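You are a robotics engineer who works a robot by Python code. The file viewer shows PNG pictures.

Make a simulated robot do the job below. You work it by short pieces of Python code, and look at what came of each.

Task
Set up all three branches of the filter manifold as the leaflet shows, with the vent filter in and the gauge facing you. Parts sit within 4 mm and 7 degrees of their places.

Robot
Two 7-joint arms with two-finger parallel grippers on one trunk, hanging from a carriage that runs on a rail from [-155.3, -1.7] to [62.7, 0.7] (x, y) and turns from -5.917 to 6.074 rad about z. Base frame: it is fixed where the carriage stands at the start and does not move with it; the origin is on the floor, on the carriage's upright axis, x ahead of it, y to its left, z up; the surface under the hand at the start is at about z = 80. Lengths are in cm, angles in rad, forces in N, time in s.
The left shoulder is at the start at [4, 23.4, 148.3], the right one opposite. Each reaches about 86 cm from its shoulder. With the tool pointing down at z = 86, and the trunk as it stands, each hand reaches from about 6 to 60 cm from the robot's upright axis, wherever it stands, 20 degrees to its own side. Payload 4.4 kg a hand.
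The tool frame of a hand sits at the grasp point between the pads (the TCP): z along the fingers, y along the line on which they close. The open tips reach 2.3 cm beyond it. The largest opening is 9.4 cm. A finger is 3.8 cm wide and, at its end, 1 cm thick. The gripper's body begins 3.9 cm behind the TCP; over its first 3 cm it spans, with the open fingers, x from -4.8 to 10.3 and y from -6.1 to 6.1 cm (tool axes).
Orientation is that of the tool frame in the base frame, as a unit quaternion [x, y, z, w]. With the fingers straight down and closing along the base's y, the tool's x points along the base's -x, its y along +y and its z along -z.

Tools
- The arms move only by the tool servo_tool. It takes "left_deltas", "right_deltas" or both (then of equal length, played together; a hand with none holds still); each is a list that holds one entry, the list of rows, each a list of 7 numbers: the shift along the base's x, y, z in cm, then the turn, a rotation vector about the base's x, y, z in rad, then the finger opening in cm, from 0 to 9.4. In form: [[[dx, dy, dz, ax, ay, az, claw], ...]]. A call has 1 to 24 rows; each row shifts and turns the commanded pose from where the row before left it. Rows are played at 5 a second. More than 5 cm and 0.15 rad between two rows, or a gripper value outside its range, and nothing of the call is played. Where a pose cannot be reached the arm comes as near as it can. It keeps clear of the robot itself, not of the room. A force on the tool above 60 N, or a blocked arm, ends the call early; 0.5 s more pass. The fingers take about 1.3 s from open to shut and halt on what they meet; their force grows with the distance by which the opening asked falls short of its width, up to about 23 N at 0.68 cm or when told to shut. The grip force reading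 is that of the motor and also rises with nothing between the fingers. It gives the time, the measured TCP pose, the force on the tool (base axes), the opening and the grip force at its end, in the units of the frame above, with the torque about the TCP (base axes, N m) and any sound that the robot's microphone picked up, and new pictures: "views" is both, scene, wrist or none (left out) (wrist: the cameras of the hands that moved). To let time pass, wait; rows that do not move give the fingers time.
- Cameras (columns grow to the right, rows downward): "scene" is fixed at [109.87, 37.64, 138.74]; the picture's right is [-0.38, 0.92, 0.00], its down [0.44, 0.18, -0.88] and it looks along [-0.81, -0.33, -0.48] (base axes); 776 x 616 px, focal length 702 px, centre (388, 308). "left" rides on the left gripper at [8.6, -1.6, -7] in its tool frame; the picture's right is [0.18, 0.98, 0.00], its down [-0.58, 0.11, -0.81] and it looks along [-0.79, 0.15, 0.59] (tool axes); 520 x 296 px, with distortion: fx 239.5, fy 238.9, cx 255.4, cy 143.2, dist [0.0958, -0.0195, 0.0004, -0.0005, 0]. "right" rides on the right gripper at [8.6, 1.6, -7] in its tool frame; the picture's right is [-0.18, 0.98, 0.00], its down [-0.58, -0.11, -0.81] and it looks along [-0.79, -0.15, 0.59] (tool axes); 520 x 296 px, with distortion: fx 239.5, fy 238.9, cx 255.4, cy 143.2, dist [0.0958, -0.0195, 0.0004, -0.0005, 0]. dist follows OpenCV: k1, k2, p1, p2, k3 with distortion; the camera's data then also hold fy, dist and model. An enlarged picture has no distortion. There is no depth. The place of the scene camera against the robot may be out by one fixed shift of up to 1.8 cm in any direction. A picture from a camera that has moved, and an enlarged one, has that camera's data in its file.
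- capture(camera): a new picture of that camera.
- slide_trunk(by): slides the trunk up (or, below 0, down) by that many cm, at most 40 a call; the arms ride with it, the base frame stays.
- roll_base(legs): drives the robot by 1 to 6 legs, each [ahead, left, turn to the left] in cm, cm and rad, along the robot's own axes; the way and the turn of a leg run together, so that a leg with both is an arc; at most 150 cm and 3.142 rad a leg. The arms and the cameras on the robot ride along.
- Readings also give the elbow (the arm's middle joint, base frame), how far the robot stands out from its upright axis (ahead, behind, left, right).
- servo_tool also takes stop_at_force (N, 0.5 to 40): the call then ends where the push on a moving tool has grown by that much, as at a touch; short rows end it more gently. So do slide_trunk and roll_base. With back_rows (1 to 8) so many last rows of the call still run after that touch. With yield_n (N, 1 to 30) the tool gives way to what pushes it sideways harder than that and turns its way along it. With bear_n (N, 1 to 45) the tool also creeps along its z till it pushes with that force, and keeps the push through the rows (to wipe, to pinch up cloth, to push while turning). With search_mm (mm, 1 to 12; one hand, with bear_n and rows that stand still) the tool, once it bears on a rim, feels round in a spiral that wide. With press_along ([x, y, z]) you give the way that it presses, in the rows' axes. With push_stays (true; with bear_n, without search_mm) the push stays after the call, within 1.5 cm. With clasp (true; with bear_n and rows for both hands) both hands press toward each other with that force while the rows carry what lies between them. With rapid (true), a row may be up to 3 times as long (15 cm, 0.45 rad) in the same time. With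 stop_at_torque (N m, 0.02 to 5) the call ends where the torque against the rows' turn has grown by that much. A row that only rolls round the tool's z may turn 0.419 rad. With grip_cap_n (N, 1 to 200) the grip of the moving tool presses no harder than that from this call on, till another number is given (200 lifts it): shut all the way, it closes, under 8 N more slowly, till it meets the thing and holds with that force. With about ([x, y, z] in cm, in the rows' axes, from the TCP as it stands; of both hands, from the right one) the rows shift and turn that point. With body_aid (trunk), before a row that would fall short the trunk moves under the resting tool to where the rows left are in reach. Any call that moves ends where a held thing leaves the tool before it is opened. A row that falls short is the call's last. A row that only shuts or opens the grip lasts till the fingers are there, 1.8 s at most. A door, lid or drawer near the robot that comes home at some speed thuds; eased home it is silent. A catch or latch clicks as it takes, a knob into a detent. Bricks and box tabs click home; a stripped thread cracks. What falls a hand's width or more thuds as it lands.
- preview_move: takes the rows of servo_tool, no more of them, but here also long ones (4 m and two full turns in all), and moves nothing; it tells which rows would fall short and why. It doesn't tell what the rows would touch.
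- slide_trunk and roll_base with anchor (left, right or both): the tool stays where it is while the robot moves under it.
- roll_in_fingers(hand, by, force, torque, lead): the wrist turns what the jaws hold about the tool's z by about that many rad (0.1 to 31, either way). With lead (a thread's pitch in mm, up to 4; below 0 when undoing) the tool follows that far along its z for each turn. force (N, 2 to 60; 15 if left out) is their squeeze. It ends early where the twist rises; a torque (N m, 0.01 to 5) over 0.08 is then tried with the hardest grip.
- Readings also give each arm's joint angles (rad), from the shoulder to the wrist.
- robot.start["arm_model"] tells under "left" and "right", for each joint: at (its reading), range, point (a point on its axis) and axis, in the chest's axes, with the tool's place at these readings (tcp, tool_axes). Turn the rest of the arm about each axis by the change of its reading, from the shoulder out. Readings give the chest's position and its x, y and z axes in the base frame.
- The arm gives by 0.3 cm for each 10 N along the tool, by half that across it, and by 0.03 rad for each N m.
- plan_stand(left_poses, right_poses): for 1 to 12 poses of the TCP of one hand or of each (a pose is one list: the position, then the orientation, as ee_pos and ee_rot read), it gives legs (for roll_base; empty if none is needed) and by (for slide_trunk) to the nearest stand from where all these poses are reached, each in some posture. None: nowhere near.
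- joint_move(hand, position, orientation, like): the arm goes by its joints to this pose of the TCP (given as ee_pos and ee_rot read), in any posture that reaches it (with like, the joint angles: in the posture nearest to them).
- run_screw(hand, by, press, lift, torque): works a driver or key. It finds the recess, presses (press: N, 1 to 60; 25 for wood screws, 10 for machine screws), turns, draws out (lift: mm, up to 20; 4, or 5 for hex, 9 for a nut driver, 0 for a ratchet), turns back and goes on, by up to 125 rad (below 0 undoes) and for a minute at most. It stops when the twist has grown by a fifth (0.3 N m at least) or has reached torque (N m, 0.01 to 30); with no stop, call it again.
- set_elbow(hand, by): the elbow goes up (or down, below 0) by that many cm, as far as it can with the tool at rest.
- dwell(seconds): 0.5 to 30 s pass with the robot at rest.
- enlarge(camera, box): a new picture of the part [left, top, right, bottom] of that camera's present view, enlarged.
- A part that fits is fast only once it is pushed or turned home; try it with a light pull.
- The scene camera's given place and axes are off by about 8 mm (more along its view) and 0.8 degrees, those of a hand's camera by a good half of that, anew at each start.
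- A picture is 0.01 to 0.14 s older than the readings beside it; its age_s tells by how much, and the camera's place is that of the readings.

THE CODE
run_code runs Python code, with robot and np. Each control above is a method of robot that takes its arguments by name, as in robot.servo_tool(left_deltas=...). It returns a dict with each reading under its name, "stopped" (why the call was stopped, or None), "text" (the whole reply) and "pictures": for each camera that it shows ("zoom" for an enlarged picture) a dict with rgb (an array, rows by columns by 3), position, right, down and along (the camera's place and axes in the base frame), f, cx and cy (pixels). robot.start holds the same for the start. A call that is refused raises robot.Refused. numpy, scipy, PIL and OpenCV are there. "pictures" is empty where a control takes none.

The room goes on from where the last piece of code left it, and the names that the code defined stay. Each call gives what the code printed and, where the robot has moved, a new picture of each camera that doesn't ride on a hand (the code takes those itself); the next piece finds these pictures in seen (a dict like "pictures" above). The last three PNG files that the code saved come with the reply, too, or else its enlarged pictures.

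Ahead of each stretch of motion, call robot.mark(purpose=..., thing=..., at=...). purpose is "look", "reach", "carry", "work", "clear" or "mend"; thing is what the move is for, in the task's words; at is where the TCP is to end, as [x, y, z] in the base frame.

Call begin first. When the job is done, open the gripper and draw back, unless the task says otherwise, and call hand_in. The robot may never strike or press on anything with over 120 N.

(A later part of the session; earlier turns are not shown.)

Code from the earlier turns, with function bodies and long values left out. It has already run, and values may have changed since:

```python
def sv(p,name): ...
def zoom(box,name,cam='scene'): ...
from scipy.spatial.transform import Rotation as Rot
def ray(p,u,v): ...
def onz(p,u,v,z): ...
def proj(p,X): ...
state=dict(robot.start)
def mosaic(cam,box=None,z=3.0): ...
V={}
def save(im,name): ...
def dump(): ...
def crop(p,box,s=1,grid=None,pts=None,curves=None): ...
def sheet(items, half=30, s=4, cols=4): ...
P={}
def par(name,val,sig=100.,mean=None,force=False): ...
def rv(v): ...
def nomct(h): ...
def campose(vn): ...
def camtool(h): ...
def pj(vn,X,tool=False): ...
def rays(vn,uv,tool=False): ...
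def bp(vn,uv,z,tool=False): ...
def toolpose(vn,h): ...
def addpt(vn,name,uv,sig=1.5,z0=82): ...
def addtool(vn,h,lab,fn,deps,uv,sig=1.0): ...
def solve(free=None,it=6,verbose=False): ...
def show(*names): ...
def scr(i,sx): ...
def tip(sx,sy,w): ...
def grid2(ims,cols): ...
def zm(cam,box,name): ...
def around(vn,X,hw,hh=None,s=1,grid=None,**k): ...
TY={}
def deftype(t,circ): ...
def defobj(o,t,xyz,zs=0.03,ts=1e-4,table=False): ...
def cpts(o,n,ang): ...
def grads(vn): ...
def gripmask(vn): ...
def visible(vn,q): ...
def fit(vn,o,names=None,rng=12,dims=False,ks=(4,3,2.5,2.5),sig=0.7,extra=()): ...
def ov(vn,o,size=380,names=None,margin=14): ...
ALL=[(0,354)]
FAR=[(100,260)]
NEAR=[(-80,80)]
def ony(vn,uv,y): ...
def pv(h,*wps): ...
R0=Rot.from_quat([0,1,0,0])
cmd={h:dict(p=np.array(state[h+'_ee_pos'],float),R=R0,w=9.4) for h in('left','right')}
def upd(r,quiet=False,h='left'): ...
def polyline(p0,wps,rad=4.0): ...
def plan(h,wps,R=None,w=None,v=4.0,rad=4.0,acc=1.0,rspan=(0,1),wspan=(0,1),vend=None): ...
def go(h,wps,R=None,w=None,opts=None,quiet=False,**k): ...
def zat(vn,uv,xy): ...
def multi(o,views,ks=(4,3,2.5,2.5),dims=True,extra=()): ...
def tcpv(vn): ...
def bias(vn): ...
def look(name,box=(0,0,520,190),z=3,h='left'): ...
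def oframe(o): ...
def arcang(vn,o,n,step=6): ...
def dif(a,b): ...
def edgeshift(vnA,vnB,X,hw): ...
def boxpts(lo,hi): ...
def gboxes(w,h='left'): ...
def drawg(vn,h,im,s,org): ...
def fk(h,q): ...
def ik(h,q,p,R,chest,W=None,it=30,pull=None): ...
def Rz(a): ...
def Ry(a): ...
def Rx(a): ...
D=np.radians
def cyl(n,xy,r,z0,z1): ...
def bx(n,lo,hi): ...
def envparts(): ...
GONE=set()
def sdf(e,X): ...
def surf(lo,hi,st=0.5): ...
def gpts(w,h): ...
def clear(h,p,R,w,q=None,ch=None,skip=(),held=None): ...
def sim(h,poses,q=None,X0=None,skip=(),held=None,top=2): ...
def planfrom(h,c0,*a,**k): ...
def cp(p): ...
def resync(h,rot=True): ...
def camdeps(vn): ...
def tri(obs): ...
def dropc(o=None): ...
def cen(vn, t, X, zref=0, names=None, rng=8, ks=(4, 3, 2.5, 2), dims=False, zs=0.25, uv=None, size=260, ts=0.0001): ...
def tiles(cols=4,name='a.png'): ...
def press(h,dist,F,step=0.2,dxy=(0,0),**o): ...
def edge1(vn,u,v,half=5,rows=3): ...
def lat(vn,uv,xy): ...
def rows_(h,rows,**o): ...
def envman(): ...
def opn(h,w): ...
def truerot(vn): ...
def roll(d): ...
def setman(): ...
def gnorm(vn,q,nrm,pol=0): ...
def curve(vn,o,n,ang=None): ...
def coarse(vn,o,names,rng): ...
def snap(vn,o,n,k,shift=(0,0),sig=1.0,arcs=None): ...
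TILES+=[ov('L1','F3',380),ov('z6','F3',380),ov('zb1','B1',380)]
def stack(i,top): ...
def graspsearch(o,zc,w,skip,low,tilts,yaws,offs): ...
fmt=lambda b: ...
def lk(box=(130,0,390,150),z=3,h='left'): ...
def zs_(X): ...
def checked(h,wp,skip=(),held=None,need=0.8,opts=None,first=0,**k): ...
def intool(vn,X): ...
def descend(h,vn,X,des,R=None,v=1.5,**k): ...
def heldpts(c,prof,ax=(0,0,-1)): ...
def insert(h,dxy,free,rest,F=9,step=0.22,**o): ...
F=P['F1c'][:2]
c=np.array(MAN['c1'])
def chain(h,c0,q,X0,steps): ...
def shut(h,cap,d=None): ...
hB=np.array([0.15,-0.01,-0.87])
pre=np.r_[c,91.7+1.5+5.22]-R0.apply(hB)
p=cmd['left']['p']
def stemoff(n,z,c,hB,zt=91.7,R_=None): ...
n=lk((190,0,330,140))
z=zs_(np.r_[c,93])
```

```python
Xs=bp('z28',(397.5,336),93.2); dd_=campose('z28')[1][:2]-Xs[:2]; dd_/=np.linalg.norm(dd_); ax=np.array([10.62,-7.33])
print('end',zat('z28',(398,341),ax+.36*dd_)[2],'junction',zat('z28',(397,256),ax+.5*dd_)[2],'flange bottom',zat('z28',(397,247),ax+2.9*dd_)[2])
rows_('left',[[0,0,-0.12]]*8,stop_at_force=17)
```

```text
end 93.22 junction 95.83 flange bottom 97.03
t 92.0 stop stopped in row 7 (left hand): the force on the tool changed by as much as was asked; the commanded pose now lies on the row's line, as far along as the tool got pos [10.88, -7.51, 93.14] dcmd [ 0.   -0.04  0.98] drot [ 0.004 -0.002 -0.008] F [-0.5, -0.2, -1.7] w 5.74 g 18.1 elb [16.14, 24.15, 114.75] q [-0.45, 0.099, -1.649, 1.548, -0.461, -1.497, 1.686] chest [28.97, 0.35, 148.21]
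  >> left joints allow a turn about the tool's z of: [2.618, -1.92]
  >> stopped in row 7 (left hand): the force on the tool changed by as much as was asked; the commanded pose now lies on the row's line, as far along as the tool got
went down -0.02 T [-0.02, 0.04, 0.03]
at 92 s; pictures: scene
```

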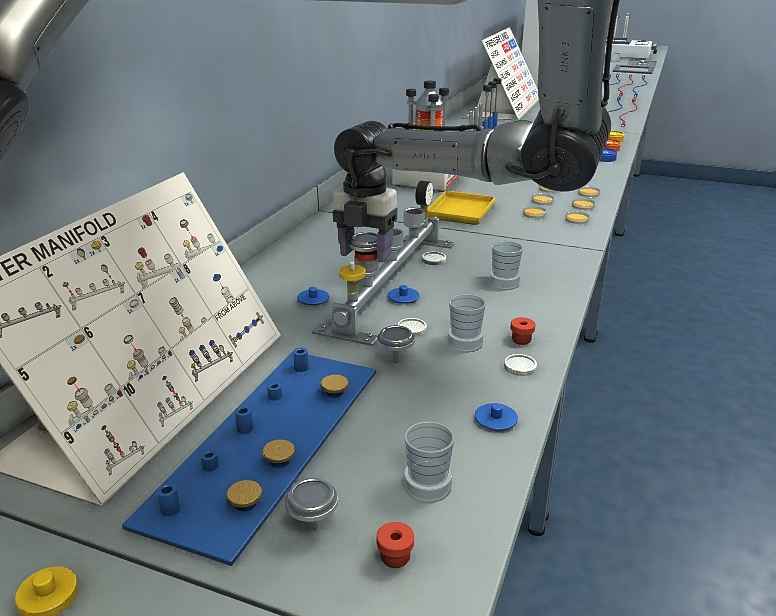

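```python
stack(1,94.05); resync('left'); p=cmd['left']['p']
robot.mark(purpose='clear',thing='funnel base for branch 1',at=(p+[0,0,6]).round(1).tolist())
opn('left',7.2)
robot.mark(purpose='reach',thing='frit for branch 1',at=[F[0],F[1],84.6])
checked('left',[p+[0,0,7.5],(F[0]-1,F[1],96),(F[0],F[1],90.2)],R=R0,w=6.2,wspan=(.3,1),v=4.2,acc=.8,vend=.7,rad=(3.5,4),need=.4,rspan=(.15,.6))
n=lk((190,0,330,100)); u,X,r=cen(n,'F',P['F1c'],.6,rng=16,zs=.1,size=330); print(X.round(2),r,intool(n,X).round(2),bias(n).round(2))
z=zs_(np.r_[c,93]); u,Xb,r=cen(z,'B',np.r_[c,94.02],5.22,names=['out','in','flb','fl'],rng=8,zs=.2,size=330,ts=.03); print('base',Xb.round(2),r,oframe('tmp')[0][:,2].round(3),zat(z,u,c),lat(z,u,c))
TILES.append(crop(V[z],[240,160,570,490],1,25)); tiles()
```

```text
t 92.8 stop None pos [11.15, -7.5, 93.31] dcmd [0.27 0.01 0.17] drot [0. 0. 0.] F [0.3, -0.7, -0.5] w 7.21 g 0.1 elb [16.14, 24.15, 114.75] q [-0.45, 0.099, -1.649, 1.548, -0.461, -1.497, 1.686] chest [28.97, 0.35, 148.23]
  >> left joints allow a turn about the tool's z of: [2.618, -1.92]
plan 20 rows lim 0.24 6 err 0.0 [(0.62, 'stk1b', 'fin1'), (1.58, 'stk1', 'tip1'), (1.72, 'c1', 'tip1')]
t 97.3 stop None pos [61.02, -0.9, 90.14] dcmd [ 0.24  0.03 -0.06] drot [-0.002  0.     0.002] F [0.0, 0.6, -0.4] w 6.23 g 0.0 elb [41.99, 25.08, 111.87] q [0.206, 0.106, -1.004, 1.468, 0.234, -1.492, 0.97] chest [28.97, 0.35, 148.25]
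  >> left joints allow a turn about the tool's z of: [4.887, -1.745]
[60.73 -0.88 82.61] [0.66, 0.6] [ 0.21 -0.01  7.58] [ 0.16  0.08 -0.  ]
base [11.33 -7.18 94.14] [0.7, 0.83, 0.73, 0.86] [ 0.021 -0.018  1.   ] [10.81 -7.41 93.91] 0.07829200455643177
at 97 s; pictures: scene, a.png
```

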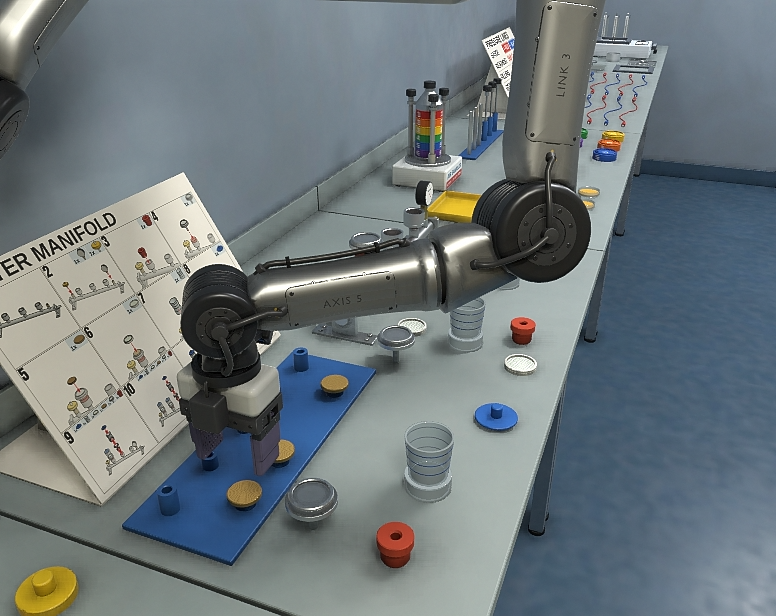

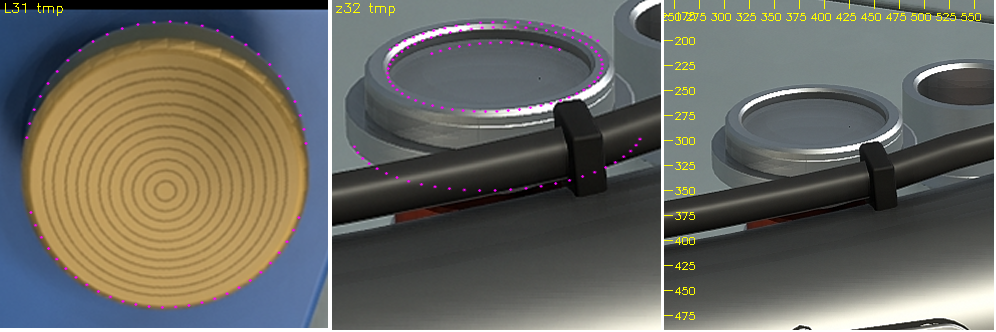

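```python
descend('left',n,X,[0,0,1.85],v=0.8,w=5.4)
n=lk((190,40,330,140),z=4); R,t=tcpv(n); u,X,r=cen(n,'F',t+R@[0,0,1.85],.6,rng=12,zs=.2,size=380); print(X.round(2),r,intool(n,X).round(2))
z=zs_(P['F1c']+[0,0,1]); TILES.append(crop(V[z],[130,130,650,510],1,25)); tiles()
```

```text
descend by [-0.22 -0.03 -5.73]
t 99.6 stop None pos [60.72, -1.0, 84.49] dcmd [ 0.15 -0.04  0.02] drot [-0.002  0.     0.002] F [-0.3, -0.8, 0.6] w 5.44 g 0.1 elb [42.65, 23.59, 111.91] q [0.213, 0.066, -1.028, 1.25, 0.225, -1.311, 0.953] chest [28.97, 0.35, 148.28]
  >> left joints allow a turn about the tool's z of: [4.887, -1.745]
[60.7  -0.83 82.6 ] [0.27, 0.39] [-0.03 -0.03  1.88]
at 100 s; pictures: scene, a.png
```

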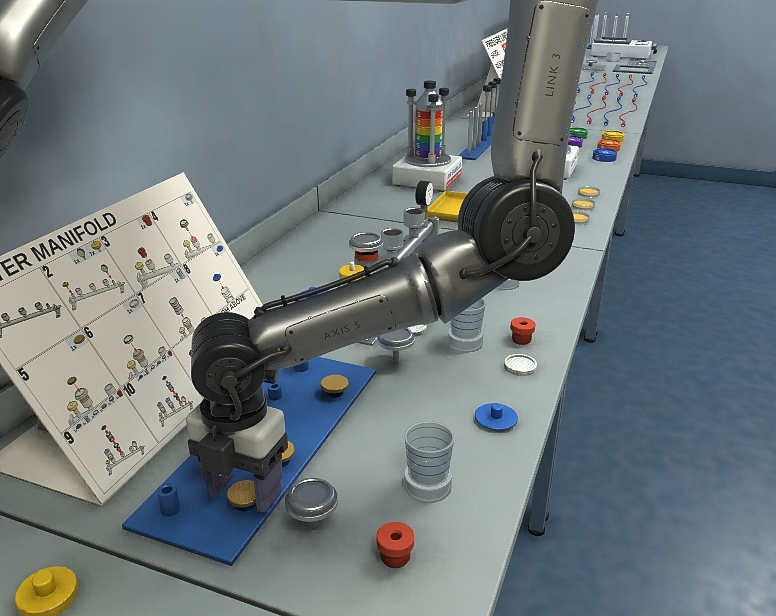

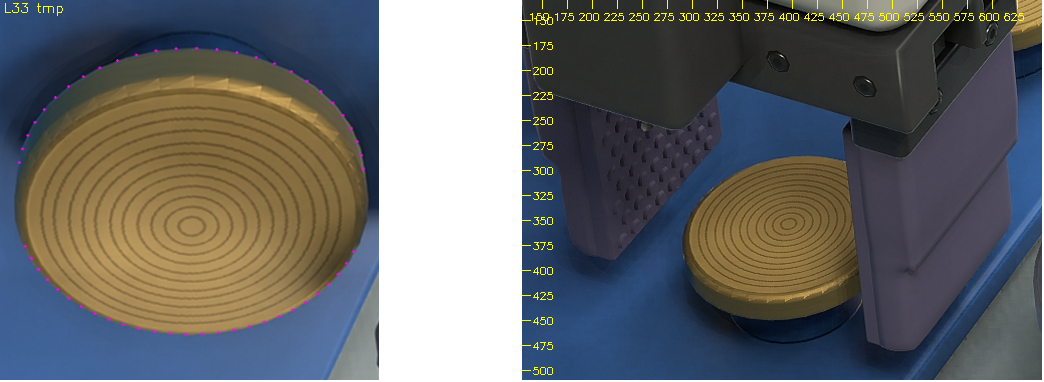

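```python
def scenetool(z,h,obs,x):
    # tool position from the body's screws in a scene view, with x given
    from scipy.optimize import least_squares
    R=Rot.from_quat(V[z]['state'][h+'_ee_rot']).as_matrix(); t0=np.array(V[z]['state'][h+'_ee_pos'])
    f=lambda y: np.concatenate([pj(z,R@scr(i,-1)()+np.r_[x,y])[0]-uv for i,uv in obs])
    s=least_squares(f,t0[1:]); return np.r_[x,s.x],s.fun.round(1)
Xf=bp(z,(396,354),82.68); print(Xf.round(2),scenetool(z,'left',[(2,(387,191)),(3,(474,216))],Xf[0]-0.03))
zb=zs_(np.r_[c,93]); u,Xb,r=cen(zb,'B',np.r_[c,94.02],5.22,names=['out','in','flb','fl'],rng=8,zs=.01,size=330,ts=.03); print('base',Xb.round(2),r,oframe('tmp')[0][:,2].round(3),zat(zb,u,P['c1c'][:2]),lat(zb,u,P['c1c']))
TILES.append(crop(V[zb],[240,160,570,490],1,25))
shut('left',12); GONE.add('F1'); envparts()
n=lk((190,40,330,140),z=4); R,t=tcpv(n); u,X,r=cen(n,'F',t+R@[0,0,1.88],.6,rng=6,zs=.2,size=330); hF=intool(n,X); print(r,hF.round(2)); tiles()
```

```text
[60.8  -0.94 82.68] (array([60.77028045, -0.85884374, 84.6868752 ]), array([-0. , -0.3,  0. ,  0.3]))
base [10.95 -7.38 94.02] [0.85, 0.88, 0.53, 0.76] [ 0.014 -0.018  1.   ] [10.81 -7.43 93.96] 0.06529223881255243
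t 100.9 stop None pos [60.71, -1.0, 84.49] dcmd [ 0.14 -0.04  0.02] drot [-0.002  0.     0.002] F [0.3, 0.6, 0.1] w 3.86 g 11.2 elb [42.65, 23.59, 111.91] q [0.213, 0.066, -1.028, 1.25, 0.225, -1.311, 0.953] chest [28.97, 0.35, 148.28]
  >> left joints allow a turn about the tool's z of: [4.887, -1.745]
[0.33, 0.34] [-0.04 -0.01  1.88]
at 101 s; pictures: scene, a.png
```

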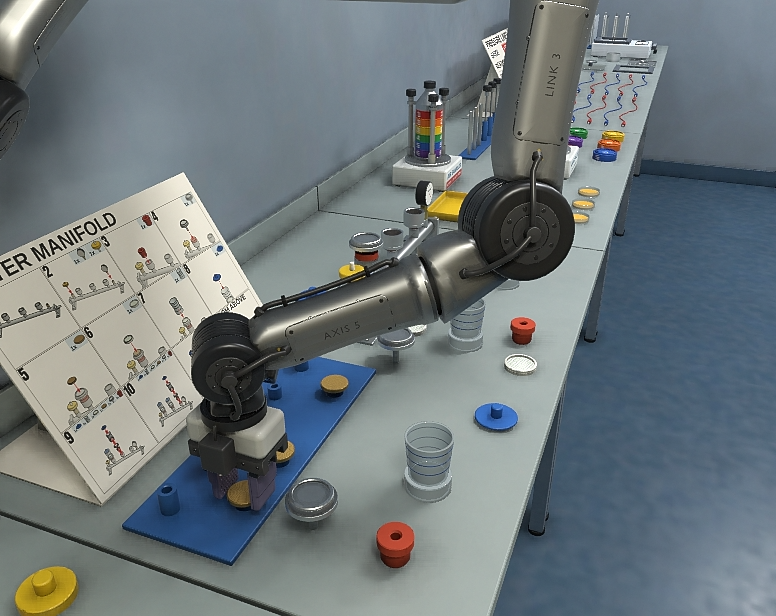

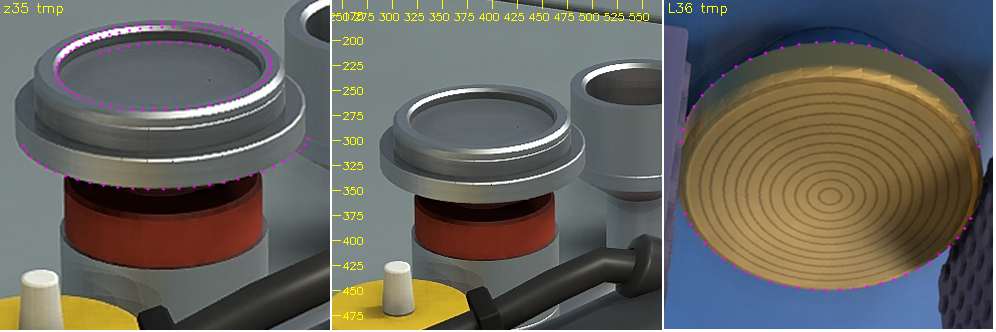

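```python
pre=np.r_[c,94.0+1.3+.6]-R0.apply(hF); p=cmd['left']['p']
robot.mark(purpose='carry',thing='frit for branch 1',at=[c[0],c[1],96.2])
checked('left',[(p[0],p[1],97),(pre[0]+1,pre[1],101),pre],R=R0,held=heldpts(hF,[(-.6,2)]),skip=('table',),v=4.2,acc=.7,vend=.6,rad=(7,4),rspan=(.1,.5))
n=lk((190,10,330,140),z=4); z=zs_(np.r_[c,95]); save(grid2([V[n]['rgb'],crop(V[z],[240,140,540,460],1.6,25)],2),'a.png')
```

```text
plan 21 rows lim 0.22 6 err 0.0 [(1.25, 'stk1b', 'held'), (1.67, 'rack', 'held'), (3.5, 'stk1', 'held')]
t 105.6 stop None pos [10.82, -7.44, 97.58] dcmd [ 0.02  0.03 -0.2 ] drot [-0.002  0.     0.002] F [0.0, -0.4, -0.8] w 3.86 g 11.0 elb [15.27, 24.7, 115.18] q [-0.473, 0.113, -1.679, 1.686, -0.482, -1.62, 1.665] chest [28.97, 0.35, 148.22]
  >> left joints allow a turn about the tool's z of: [2.618, -1.92]
at 106 s; pictures: scene, a.png
```

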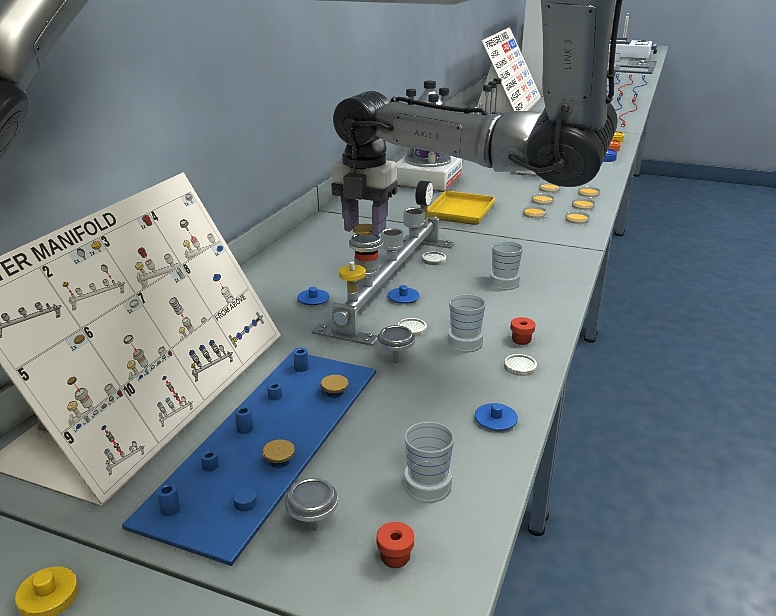

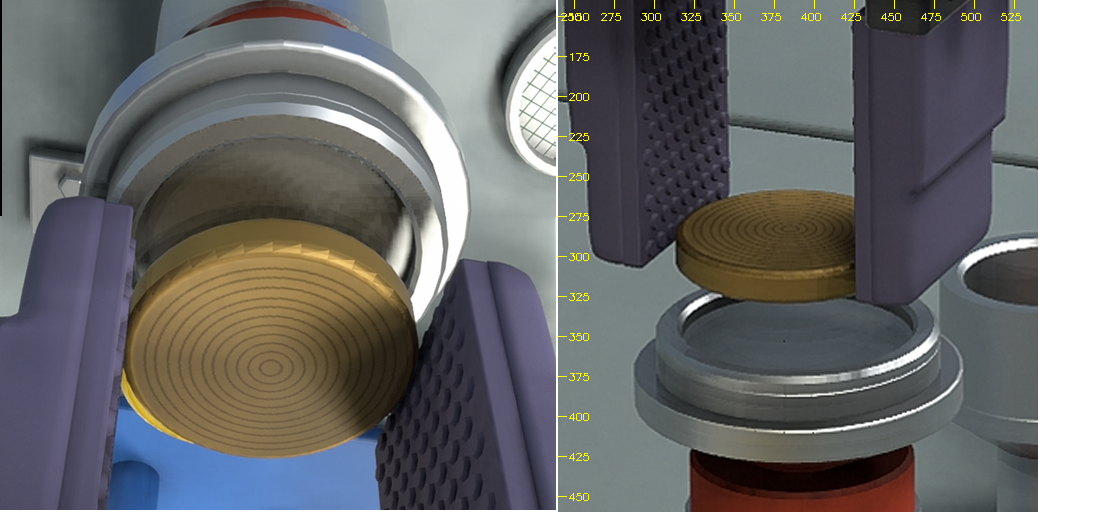

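```python
deftype('Q',{'flb':(-1.34,2.9,[(-80,80)]),'ft':(-.77,2.9,[(85,125),(235,275)]),'rt':(0,2.41,[(-80,80)]),'in':(0,2.13,[(-80,80)])})
def seatoff(n,z,c,ztop,ht,hc,zref,hn=None,sn=None,tt='Q',tn=None,tsn=None,rng=(14,8,6,8),size=300,dimsT=False):
    R,t=tcpv(n)
    u1,Xh,r1=cen(n,ht,t+R@hc,zref,names=hn,rng=rng[2],zs=.1,size=size)
    u2,Xc,r2=cen(n,tt,np.r_[c,ztop],0,names=tn,rng=rng[0],zs=.15,size=size,ks=(5,4,3,2.5),dims=dimsT)
    u3,Xs,r3=cen(z,tt,np.r_[c,ztop],0,names=tsn,rng=rng[1],zs=.03,size=size)
    u4,X4,r4=cen(z,ht,Xh-Xc+Xs,zref,names=sn,rng=rng[3],zs=.03,size=size)
    Xh3,e1=tri([(n,u1),(z,u4)]); Xc3,e2=tri([(n,u2),(z,u3)])
    print('hand only',(Xc-Xh).round(2),'| both',(Xc3-Xh3).round(2),e1,e2,'seat',Xc3.round(2),'held',intool(n,Xh).round(2),intool(n,Xh3).round(2),r1,r2,r3,r4)
    return Xc-Xh,Xc3-Xh3
TY['F']['top']=[(140,260)]; TY['F']['bot']=[(-80,30)]
TYF=dict(TY['F'])
deftype('FS',{'top':(.554,1.942,[(150,260)]),'bot':(0.054,1.978,[(-80,25)])}); TY['F'].update(top=FAR,bot=NEAR)
def seatoff(n,z,c,ztop,ht,hts,hc,zref,hn=None,sn=None,tt='Q',tn=None,tsn=None,rng=(14,8,6,8),size=300):
    R,t=tcpv(n)
    u1,Xh,r1=cen(n,ht,t+R@hc,zref,names=hn,rng=rng[2],zs=.1,size=size)
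    u2,Xc,r2=cen(n,tt,np.r_[c,ztop],0,names=tn,rng=rng[0],zs=.15,size=size,ks=(5,4,3,2.5))
    u3,Xs,r3=cen(z,tt,np.r_[c,ztop],0,names=tsn,rng=rng[1],zs=.03,size=size)
    u4,X4,r4=cen(z,hts,Xh-Xc+Xs,zref,names=sn,rng=rng[3],zs=.03,size=size)
    Xh3,e1=tri([(n,u1),(z,u4)]); Xc3,e2=tri([(n,u2),(z,u3)])
    print('hand only',(Xc-Xh).round(2),'| both',(Xc3-Xh3).round(2),e1,e2,'seat',Xc3.round(2),'held',intool(n,Xh).round(2),intool(n,Xh3).round(2),r1,r2,r3,r4)
    return Xc-Xh,Xc3-Xh3
seatoff(n,z,c,94.0,'F','FS',hF,.6); tiles()
```

```text
hand only [-0.15  0.04 -1.82] | both [-0.12  0.07 -1.87] [array([-0.4,  0.2]), array([0.3, 0. ])] [array([ 1.3, -0.2]), array([-0.5, -0.1])] seat [10.93 -7.46 93.97] held [-0.04 -0.02  1.88] [-0.02 -0.03  1.86] [0.35, 0.39] [0.92, 0.52, 0.71] [0.76, 0.87, 1.02, 0.78] [0.83, 0.65]
at 106 s; pictures: a.png
```

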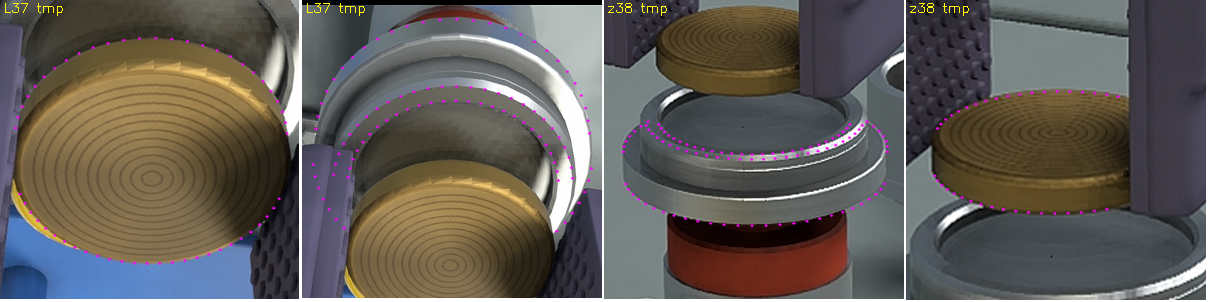

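```python
insert('left',(-0.13,0.055),0.85,1.1,F=4,step=0.1)
n=lk((190,10,330,140),z=4); z=zs_(np.r_[c,95]); save(grid2([V[n]['rgb'],crop(V[z],[260,220,520,460],2,25)],2),'a.png')
R,t=tcpv(n); u,X,r=cen(n,'F',t+R@hF,.6,rng=6,zs=.2,ts=.05); print(r,intool(n,X).round(2),(R.T@oframe('tmp')[0][:,2]).round(3)); TILES.clear()
```

```text
t 108.4 stop stopped in row 12 (left hand): the force on the tool changed by as much as was asked; the commanded pose now lies on the row's line, as far along as the tool got pos [10.82, -7.53, 96.31] dcmd [ 0.15 -0.11  0.48] drot [-0.002  0.     0.002] F [1.0, 0.0, 0.5] w 3.86 g 10.7 elb [15.29, 24.93, 115.08] q [-0.471, 0.112, -1.669, 1.642, -0.48, -1.58, 1.674] chest [28.97, 0.35, 148.21]
  >> left joints allow a turn about the tool's z of: [2.618, -1.92]
  >> stopped in row 12 (left hand): the force on the tool changed by as much as was asked; the commanded pose now lies on the row's line, as far along as the tool got
went down 1.27 T [0.03, -0.03, -0.03]
[0.47, 0.58] [-0.01 -0.03  1.86] [ 0.003 -0.001 -1.   ]
at 108 s; pictures: scene, a.png
```

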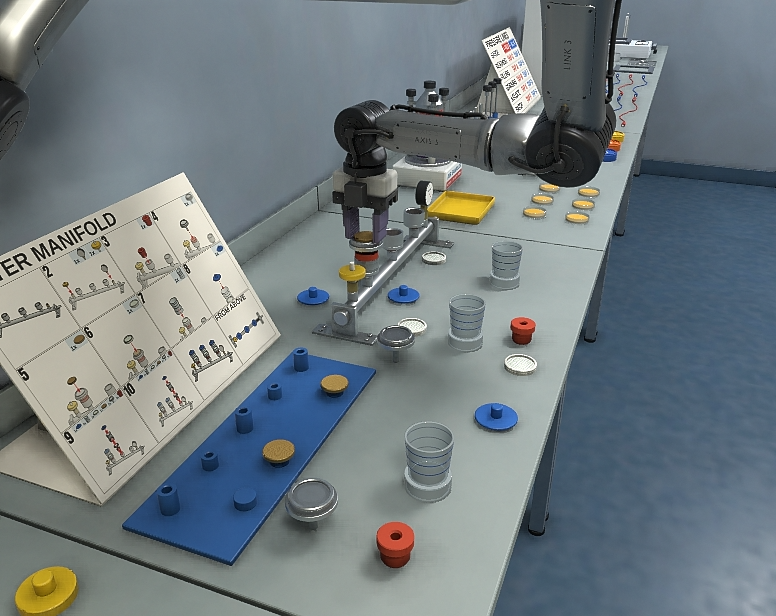

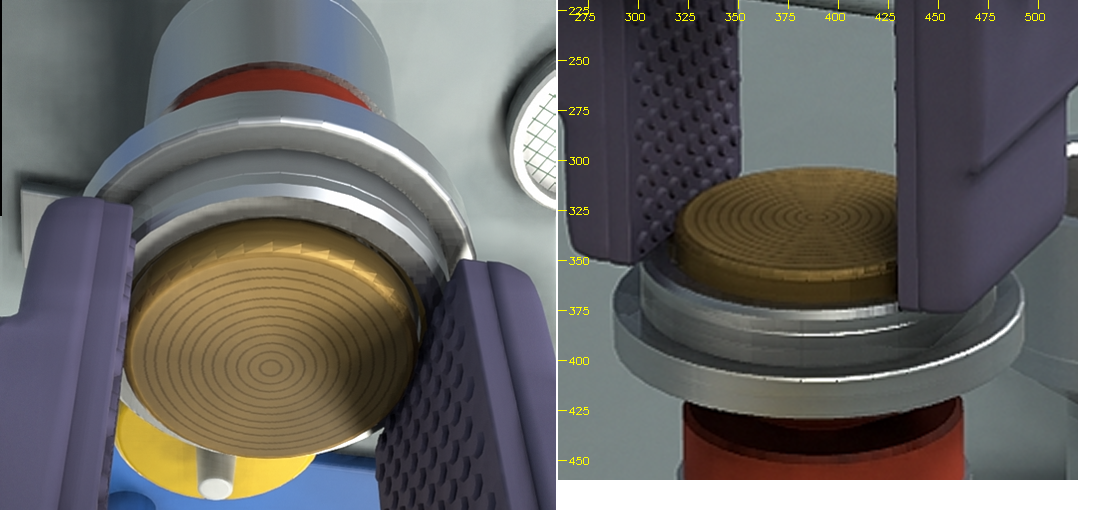

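```python
resync('left'); p=cmd['left']['p']
robot.mark(purpose='clear',thing='frit for branch 1',at=(p+[0,0,5]).round(1).tolist())
opn('left',5.8)
n=lk((190,10,330,140),z=4); z=zs_(np.r_[c,95]); save(grid2([V[n]['rgb'],crop(V[z],[260,220,520,460],2,25)],2),'a.png')
R,t=tcpv(n); u,X,r=cen(n,'F',t+R@(hF+[0,0,.15]),.6,rng=8,zs=.2,ts=.05); print(r,intool(n,X).round(2),(R.T@oframe('tmp')[0][:,2]).round(3)); TILES.clear()
```

```text
t 109.2 stop None pos [10.82, -7.49, 96.24] dcmd [ 0.    0.04 -0.07] drot [0. 0. 0.] F [-0.2, -0.5, 0.2] w 5.77 g 0.0 elb [15.48, 24.75, 115.01] q [-0.471, 0.112, -1.667, 1.646, -0.478, -1.58, 1.672] chest [28.97, 0.35, 148.22]
  >> left joints allow a turn about the tool's z of: [2.618, -1.92]
[0.43, 0.54] [ 0.04 -0.04  1.95] [ 0.002 -0.006 -1.   ]
at 109 s; pictures: scene, a.png
```

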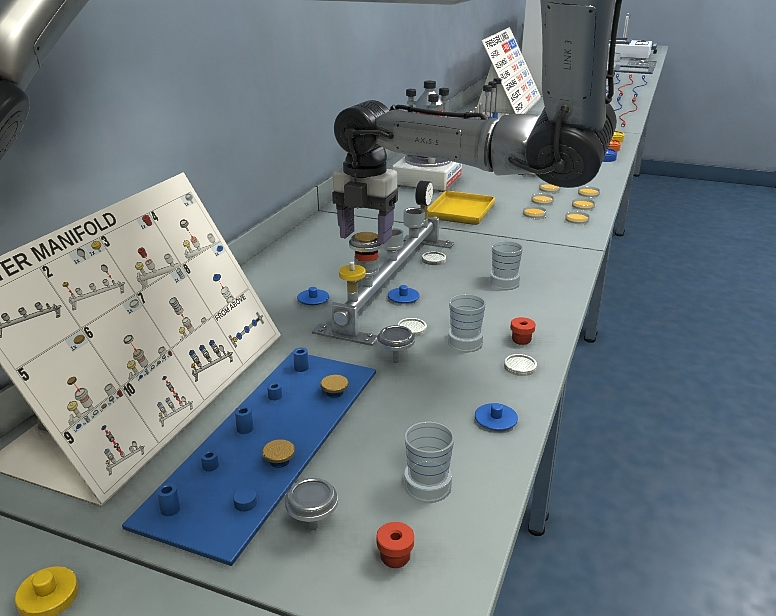

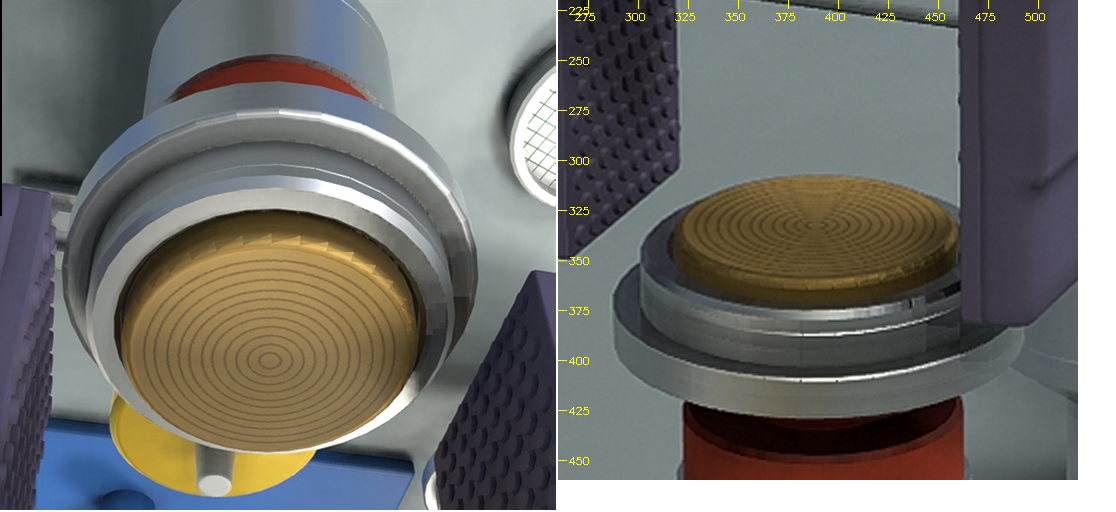

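```python
stack(1,94.35)
def nullmove(h,q,ch,dz):
    q=np.array(q,float); R,p,pts,axs=fk(h,q); z0=pts[3][2]
    for _ in range(400):
        Rc,pc,pts,axs=fk(h,q); J=np.vstack([np.cross(axs,(pc-pts)/100).T,axs.T]); nv=np.linalg.svd(J)[2][-1]
        g=(fk(h,q+nv*1e-3)[2][3][2]-pts[3][2])/1e-3
        if abs(g)<0.3 or (pts[3][2]-z0)*np.sign(dz)>=abs(dz): break
        q,_=ik(h,q+nv*0.01*np.sign(g*dz),p+ch,R,ch,it=3)
    return q
qr=nullmove('right',state['right_joint angles'],np.array([0,0,148.3]),-6); print(qr.round(2),fk('right',qr)[2][3].round(1))
stack(1,101)
L3=P['L3c'][:2]
for X0 in(-20,-26,-32):
    c0=dict(p=np.array([X0+59.9,-16.5,109.6]),R=R0,w=9.4); print(X0)
    c1,q=chain('right',c0,qr,X0,[('pick',[(L3[0],-19.5,100),(*L3,83.3)],dict(w=3,skip=('L3','L3k','table')))]); print('   elbow',fk('right',q)[2][3].round(1))
    c1,q=chain('right',c1,q,X0,[('place',[(*L3,108),(*c,108),(*c,104)],dict(w=1.6,skip=('L3','L3k','table')))]); print('   elbow',fk('right',q)[2][3].round(1))
stack(1,94.35)
Rm=Rz(D(90))*Ry(D(30))*R0; offM=np.array([-1.4,0,2.05]); pm=np.r_[P['o_M3'][:2],80.55]-Rm.apply(offM)
for X0 in(-20,-26):
    d=X0-28.9; print(X0); mid=pm+[0,9,19]
    c0,q=chain('left',cmd['left'],np.array(state['left_joint angles']),28.9,[('out',[p+[0,0,5],mid-[d,0,0]],dict(R=Rm,rspan=(.15,1)))]); c0['p']=c0['p']+[d,0,0]
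    Rq=Rz(D(90))*Ry(D(30))*R0; pp=np.r_[c,94.55]-Rq.apply(offM)
    chain('left',c0,q,X0,[('pre',[pm-Rm.apply([0,0,6])],{}),('M3',[pm],dict(skip=('M3','table'))),('c1',[pm-Rm.apply([0,0,7]),pm+[3,9,19],pp+[0,0,6],pp+[0,0,1.5]],dict(R=Rq,skip=('M3','table'),w=5)),('seat',[pp],{})])
```

```text
[ 0.61 -0.06 -0.12  1.24  0.02 -1.86  0.14] [ 28.1 -20.9 -28.8]
-20
   pick 16 [-0.18  0.01 -0.16  1.49 -0.02 -1.31  0.16] 0.0 0.07 6 [(0.79, 'stk1b', 'wrist'), (3.84, 'c1', 'white')]
   elbow [  0.3 -23.4 -37.4]
   place 13 [-0.23 -0.34 -0.24  2.05 -0.4  -1.86  0.04] 0.024 0.02 6 [(0.7, 'stk1b', 'tip-1'), (3.84, 'c1', 'white')]
   elbow [ -1.1 -10.1 -34.8]
-26
   pick 14 [-0.02 -0.   -0.15  1.34 -0.   -1.31  0.15] 0.0 0.09 6 [(0.79, 'stk1b', 'wrist'), (3.84, 'c1', 'white')]
   elbow [  6.2 -22.9 -37.5]
   place 13 [-0.06 -0.34 -0.18  1.9  -0.37 -1.88  0.05] 0.025 0.02 6 [(0.7, 'stk1b', 'tip-1'), (3.84, 'c1', 'white')]
   elbow [  5.  -10.3 -35.2]
-32
   pick 13 [ 0.15 -0.01 -0.14  1.14  0.01 -1.28  0.14] 0.0 0.13 6 [(0.78, 'stk1b', 'wrist'), (3.84, 'c1', 'white')]
   elbow [ 12.5 -22.5 -36.6]
   place 13 [ 0.13 -0.24 -0.22  1.72 -0.21 -1.89  0.19] 0.019 0.02 6 [(0.7, 'stk1b', 'tip-1'), (3.84, 'c1', 'white')]
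   elbow [ 11.7 -14.  -35.6]
-20
   out 17 [-0.6   0.51 -0.83  2.32  0.19 -1.16  2.43] 0.0 0.19 4 [(0.05, 'stk1b', 'tip1'), (2.74, 'stk1', 'tip1')]
   pre 8 [-0.47  0.31 -0.89  1.79  0.19 -0.86  2.35] 0.0 0.21 4 [(2.32, 'c3', 'tip-1'), (3.32, 'pG', 'tip1')]
   M3 5 [-0.41  0.2  -0.91  1.54  0.19 -0.73  2.32] 0.0 0.6 2 [(0.83, 'pipe', 'tip-1'), (1.28, 'pG', 'fin1')]
   c1 16 [ 0.03  0.05 -0.77  1.73  0.44 -1.35  2.34] 0.0 0.25 4 [(0.83, 'pipe', 'tip-1'), (1.24, 'stk1b', 'tip-1')]
   seat 3 [ 0.03  0.05 -0.77  1.69  0.44 -1.31  2.32] 0.0 0.45 2 [(-0.26, 'stk1b', 'tip-1'), (2.35, 'stk1', 'tip-1')]
-26
   out 17 [-0.51  0.41 -0.7   2.3   0.32 -1.28  2.32] 0.0 0.21 4 [(0.13, 'stk1b', 'tip1'), (2.81, 'stk1', 'tip1')]
   pre 8 [-0.41  0.24 -0.78  1.77  0.3  -0.95  2.21] 0.0 0.24 4 [(2.32, 'c3', 'tip-1'), (3.32, 'pG', 'tip1')]
   M3 5 [-0.35  0.14 -0.8   1.52  0.3  -0.82  2.18] 0.0 0.54 2 [(0.83, 'pipe', 'tip-1'), (1.28, 'pG', 'fin1')]
   c1 16 [ 0.13 -0.02 -0.68  1.59  0.48 -1.37  2.24] 0.0 0.29 4 [(0.83, 'pipe', 'tip-1'), (1.24, 'stk1b', 'tip-1')]
   seat 3 [ 0.13 -0.02 -0.68  1.54  0.48 -1.33  2.22] 0.0 0.38 2 [(-0.26, 'stk1b', 'tip-1'), (2.35, 'stk1', 'tip-1')]
at 109 s; pictures: none, as the robot has not moved
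```

```python
stack(1,100.6)
for dz in(-1.5,-2.5,-3.2):
  qr=nullmove('right',state['right_joint angles'],np.array([0,0,148.3]),dz)
  for X0 in(-24,-32):
    Rl=Ry(D(-10))*R0
    c0=dict(p=np.array([X0+59.9,-16.5,109.6]),R=R0,w=9.4); q=qr; ys=[]; out=[]
    for wp,k in(([(L3[0],-19.5,98),(*L3,83.5)],dict(w=3,R=Rl)),([(*L3,106),(*c,106),(*c,103.5)],dict(w=1.6,rad=2.5))):
        ps=planfrom('right',c0,wp,**k); c0=cp(ps[-1]); q0=q; q,i=sim('right',ps,q,X0,skip=('L3','L3k','table')); out.append((float(i['lim'][0]),i['lim'][1],i['near'],fk('right',q)[2][3].round(0).tolist()))
    print(dz,X0,fk('right',qr)[2][3].round(1),out)
stack(1,94.35)
```

```text
-1.5 -24 [ 29.9 -29.  -26.6] [(0.22, 6, [(-5.18, 'wall', 'elbow'), (2.13, 'stk1b', 'wrist')], [6.0, -34.0, -36.0]), (0.16, 6, [(-5.64, 'wall', 'elbow'), (0.31, 'stk1b', 'tip-1')], [10.0, -30.0, -37.0])]
-1.5 -32 [ 29.9 -29.  -26.6] [(0.23, 6, [(-2.75, 'wall', 'elbow'), (1.96, 'stk1b', 'wrist')], [13.0, -31.0, -36.0]), (0.21, 6, [(-3.53, 'wall', 'elbow'), (0.31, 'stk1b', 'tip-1')], [16.0, -29.0, -35.0])]
-2.5 -24 [ 29.2 -26.8 -27.7] [(0.17, 6, [(-1.52, 'wall', 'elbow'), (1.9, 'stk1b', 'wrist')], [4.0, -31.0, -37.0]), (0.15, 6, [(-1.72, 'wall', 'elbow'), (0.31, 'stk1b', 'tip-1')], [7.0, -27.0, -37.0])]
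-2.5 -32 [ 29.2 -26.8 -27.7] [(0.19, 6, [(0.47, 'wall', 'elbow'), (1.77, 'stk1b', 'wrist')], [12.0, -29.0, -36.0]), (0.19, 6, [(0.01, 'wall', 'elbow'), (0.31, 'stk1b', 'tip-1')], [14.0, -25.0, -36.0])]
-3.2 -24 [ 28.7 -24.4 -28.3] [(0.15, 6, [(1.69, 'stk1b', 'wrist'), (2.49, 'wall', 'elbow')], [3.0, -28.0, -37.0]), (0.15, 6, [(0.31, 'stk1b', 'tip-1'), (2.62, 'wall', 'elbow')], [5.0, -23.0, -38.0])]
-3.2 -32 [ 28.7 -24.4 -28.3] [(0.16, 6, [(1.61, 'stk1b', 'wrist'), (3.84, 'c1', 'bar')], [10.0, -27.0, -37.0]), (0.18, 6, [(0.31, 'stk1b', 'tip-1'), (3.84, 'c1', 'bar')], [12.0, -22.0, -37.0])]
at 109 s; pictures: none, as the robot has not moved
```

```python
d=-59; mid=pm+[0,8,18]
robot.mark(purpose='reach',thing='membrane for branch 1',at=pm.round(1).tolist())
checked('left',[p+[0,0,7.5],mid-[d,0,0]],R=Rm,w=6.2,rspan=(.15,1),v=4,acc=.8,rad=4,need=.0)
roll(d)
checked('left',[pm-Rm.apply([0,0,10.5]),pm-Rm.apply([0,0,6.5])],R=Rm,v=2.5,acc=.6,vend=.4,rad=3,rspan=(0,.4))
n=lk((0,0,520,190)); save(V[n],'a.png')
```

```text
plan 18 rows lim 0.25 4 err 0.0 [(0.13, 'stk1b', 'tip1'), (2.84, 'stk1', 'tip1'), (4.03, 'c1', 'tip1')]
t 113.2 stop None pos [44.56, 4.23, 101.09] dcmd [-0.11  0.07  0.06] drot [0.001 0.008 0.001] F [-0.2, -0.4, 0.5] w 6.2 g 0.0 elb [19.41, 32.91, 114.46] q [-0.447, 0.295, -0.628, 2.218, 0.372, -1.365, 2.229] chest [28.94, 0.27, 148.32]
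  >> left joints allow a turn about the tool's z of: [6.283, -1.222]
rolled None [-28.51, -0.45, 0.011] [-28.71, -0.22, 148.27] [-12.94, 3.55, 101.14] [0.684, -0.682, 0.182, 0.185] [31.26, -16.24, 109.61]
plan 11 rows lim 0.31 4 err 0.0 [(2.63, 'c3', 'tip-1'), (3.53, 'pG', 'tip1'), (3.74, 'c3n', 'tip-1')]
t 119.1 stop None pos [-14.63, -0.54, 88.7] dcmd [-0.3   0.05  0.05] drot [ 0.004 -0.004  0.002] F [-0.4, 0.3, 0.0] w 6.2 g 0.1 elb [-37.89, 28.33, 113.45] q [-0.41, 0.19, -0.686, 1.772, 0.33, -1.025, 2.115] chest [-28.87, -0.34, 148.29]
  >> left joints allow a turn about the tool's z of: [6.283, -1.047]
at 119 s; pictures: scene, a.png
```

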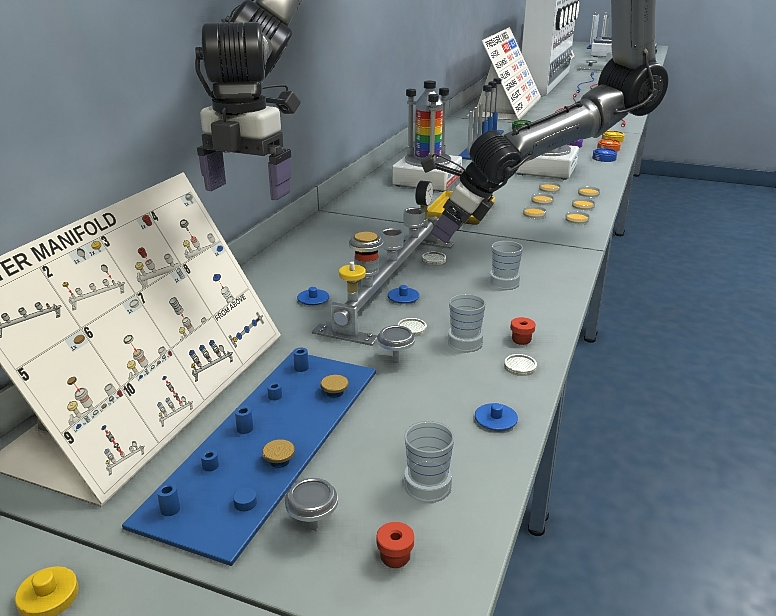

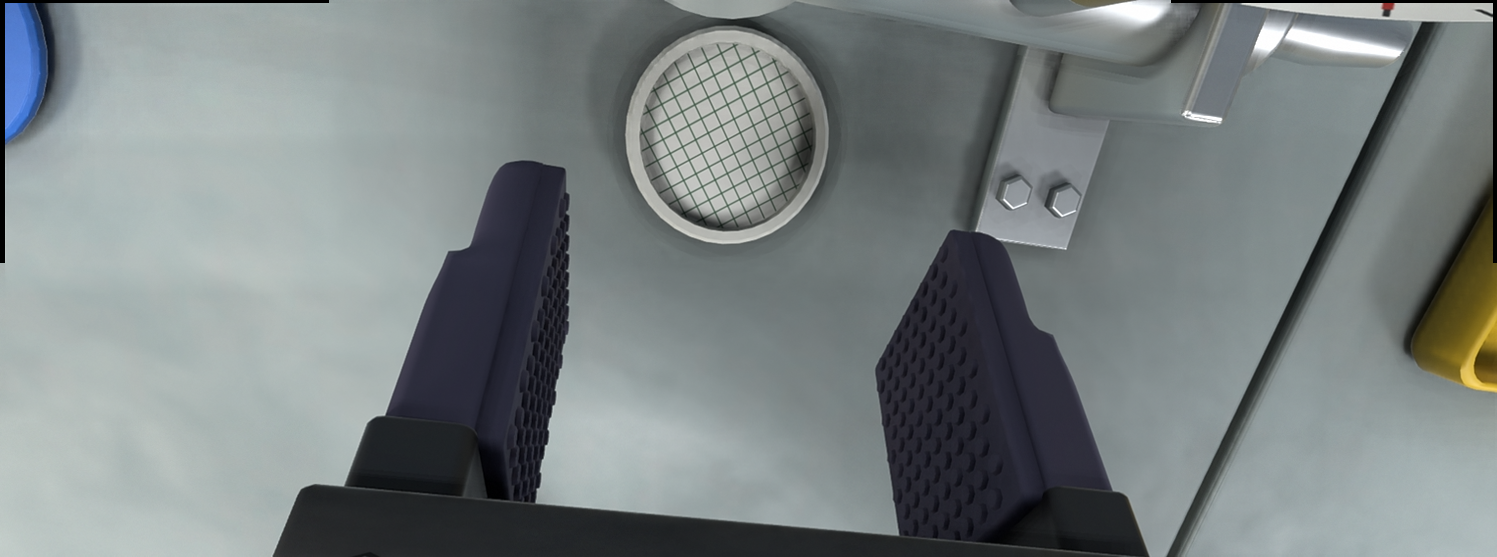

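```python
u,X,r=cen(n,'M',[*P['o_M3'][:2],80.93],.93,rng=16,zs=.1,size=330,names=['top','tn']); print(X.round(2),r,intool(n,X).round(2),bias(n).round(2),tcpv(n)[1].round(2),fk('left',state['left_joint angles'])[1]+state['chest position'])
resync_R=lambda h: cmd[h].update(R=Rot.from_quat(state[h+'_ee_rot']))
resync_R('left')
desM=np.array([-1.5,0,(80.18+2.3*.866+1.88*.5-80.55-1.5*.5)/.866])+Rm.inv().apply([0,0,.38]); print(desM.round(2))
g=np.array([*P['o_M3'][:2],80.93])-Rm.apply(desM); print(g.round(2),clear('left',g,Rm,6.2,skip=('M3',))[:4])
d=Rot.from_matrix(tcpv(n)[0]).apply(intool(n,X))-Rm.apply(desM); print(d.round(2)); tiles()
```

```text
[-14.36  -3.7   80.98] [0.42, 0.29] [-1.06 -0.11  8.23] [-0.17  0.07 -0.01] [-14.49  -0.53  88.65] [-14.6337977   -0.7130604   88.69749319]
[-1.31  0.    1.76]
[-14.33  -3.91  83.11] [(0.18, 'table', 'tip-1'), (0.73, 'pipe', 'tip-1'), (1.18, 'pG', 'fin1'), (1.38, 'c3', 'bar')]
[ 0.14 -3.42 -5.49]
at 119 s; pictures: a.png
```

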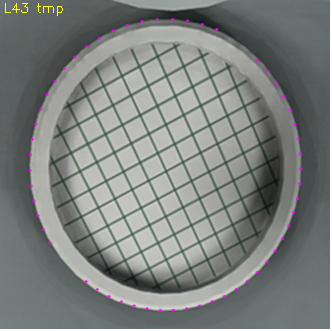

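```python
descend('left',n,X-[0,0,0.03],desM,R=Rm,v=0.6,opts=dict(stop_at_force=4))
n=lk((170,30,350,160),z=3); R,t=tcpv(n); u,X,r=cen(n,'M',t+R@desM,.93,rng=12,zs=.2,size=380,names=['top','tn']); print(X.round(2),r,intool(n,X).round(2))
z=zs_([-14.3,-3.7,83]); TILES.append(crop(V[z],[240,200,540,430],1.65,25)); tiles()
```

```text
descend by [ 0.14 -3.42 -5.52]
t 122.5 stop None pos [-14.27, -3.91, 83.19] dcmd [-0.08  0.1   0.05] drot [0.    0.006 0.001] F [0.5, 0.4, 0.5] w 6.2 g 0.1 elb [-35.31, 24.06, 112.14] q [-0.34, 0.087, -0.702, 1.501, 0.333, -0.883, 2.058] chest [-28.87, -0.33, 148.29]
  >> left joints allow a turn about the tool's z of: [6.283, -0.873]
Traceback (most recent call last):
  File "code84", line 3, in <module>
    n=lk((170,30,350,160),z=3); R,t=tcpv(n); u,X,r=cen(n,'M',t+R@desM,.93,rng=12,zs=.2,size=380,names=['top','tn']); print(X.round(2),r,intool(n,X).round(2))
                                                   ~~~^^^^^^^^^^^^^^^^^^^^^^^^^^^^^^^^^^^^^^^^^^^^^^^^^^^^^^^^^^^^^
  File "code36", line 10, in cen
    o='tmp'; defobj(o,t,X-[0,0,zref],zs=zs,ts=ts); r=fit(vn,o,names,rng=rng,dims=dims,ks=ks)
                                                     ~~~^^^^^^^^^^^^^^^^^^^^^^^^^^^^^^^^^^^^
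  File "code13", line 75, in fit
    solve(set(free),it=3); sh=np.zeros(2)
    ~~~~~^^^^^^^^^^^^^^^^
  File "code11", line 70, in solve
    if np.abs(dx).max()<2e-4: break
       ~~~~~~~~~~~~~~^^
ValueError: zero-size array to reduction operation maximum which has no identity
at 122 s; pictures: scene, 411_zoom.png, 412_zoom.png, 413_zoom.png
```

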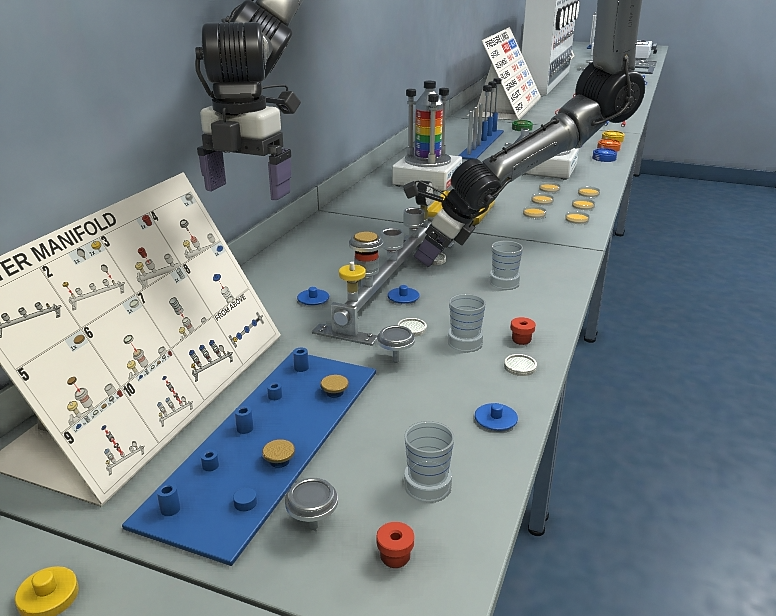

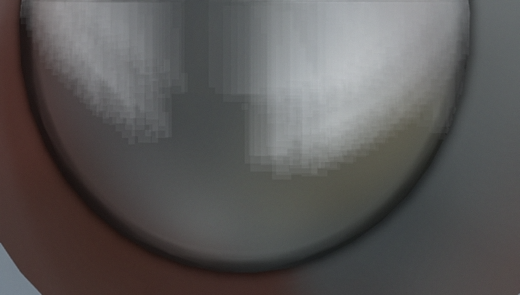

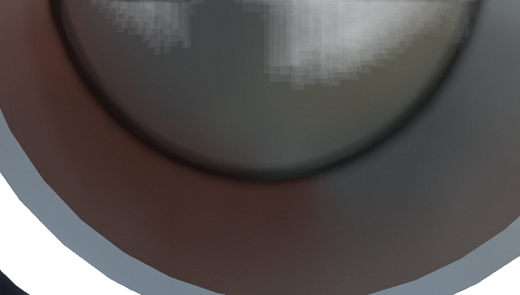

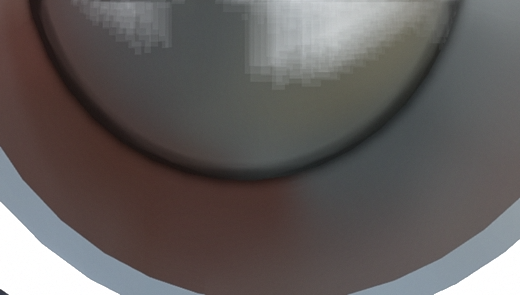

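```python
dropc(); TILES.clear(); z=zs_([-14.3,-3.7,84]); save(crop(V[z],[220,130,580,460],2,25),'a.png')
```

```text
at 122 s; pictures: a.png
```

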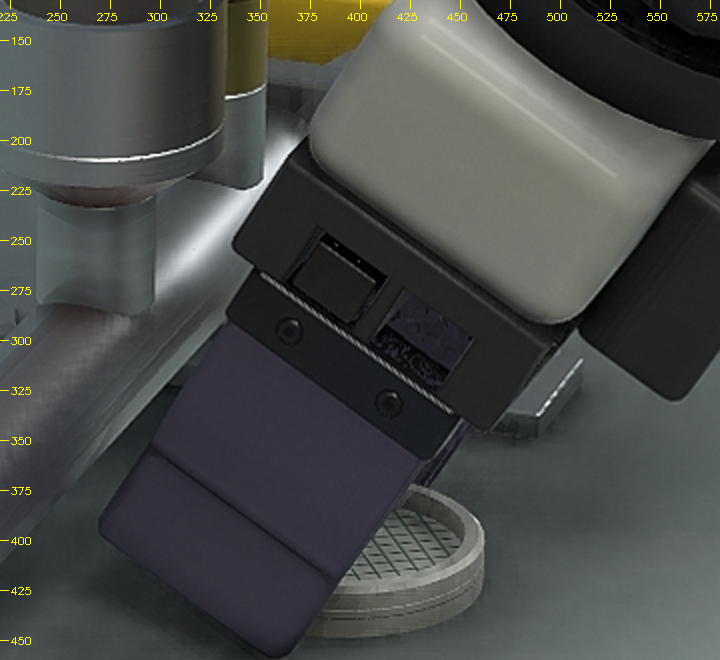

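```python
def onx(vn,uv,x): t,d=rays(vn,uv); return (t+d*((x-t[0])/d[:,0])[:,None]).squeeze()
print(onx(z,(359,459),-10.3).round(2))
shut('left',12)
z=zs_([-14.3,-3.7,84]); save(crop(V[z],[240,330,500,480],2,25),'a.png')
```

```text
[-10.3   -3.32  80.29]
t 123.7 stop None pos [-14.26, -3.91, 83.19] dcmd [-0.07  0.1   0.05] drot [0.    0.006 0.001] F [-0.4, -1.5, -0.7] w 4.86 g 11.0 elb [-35.31, 24.06, 112.14] q [-0.34, 0.087, -0.702, 1.501, 0.333, -0.883, 2.058] chest [-28.87, -0.33, 148.29]
  >> left joints allow a turn about the tool's z of: [6.283, -0.873]
at 124 s; pictures: scene, a.png
```

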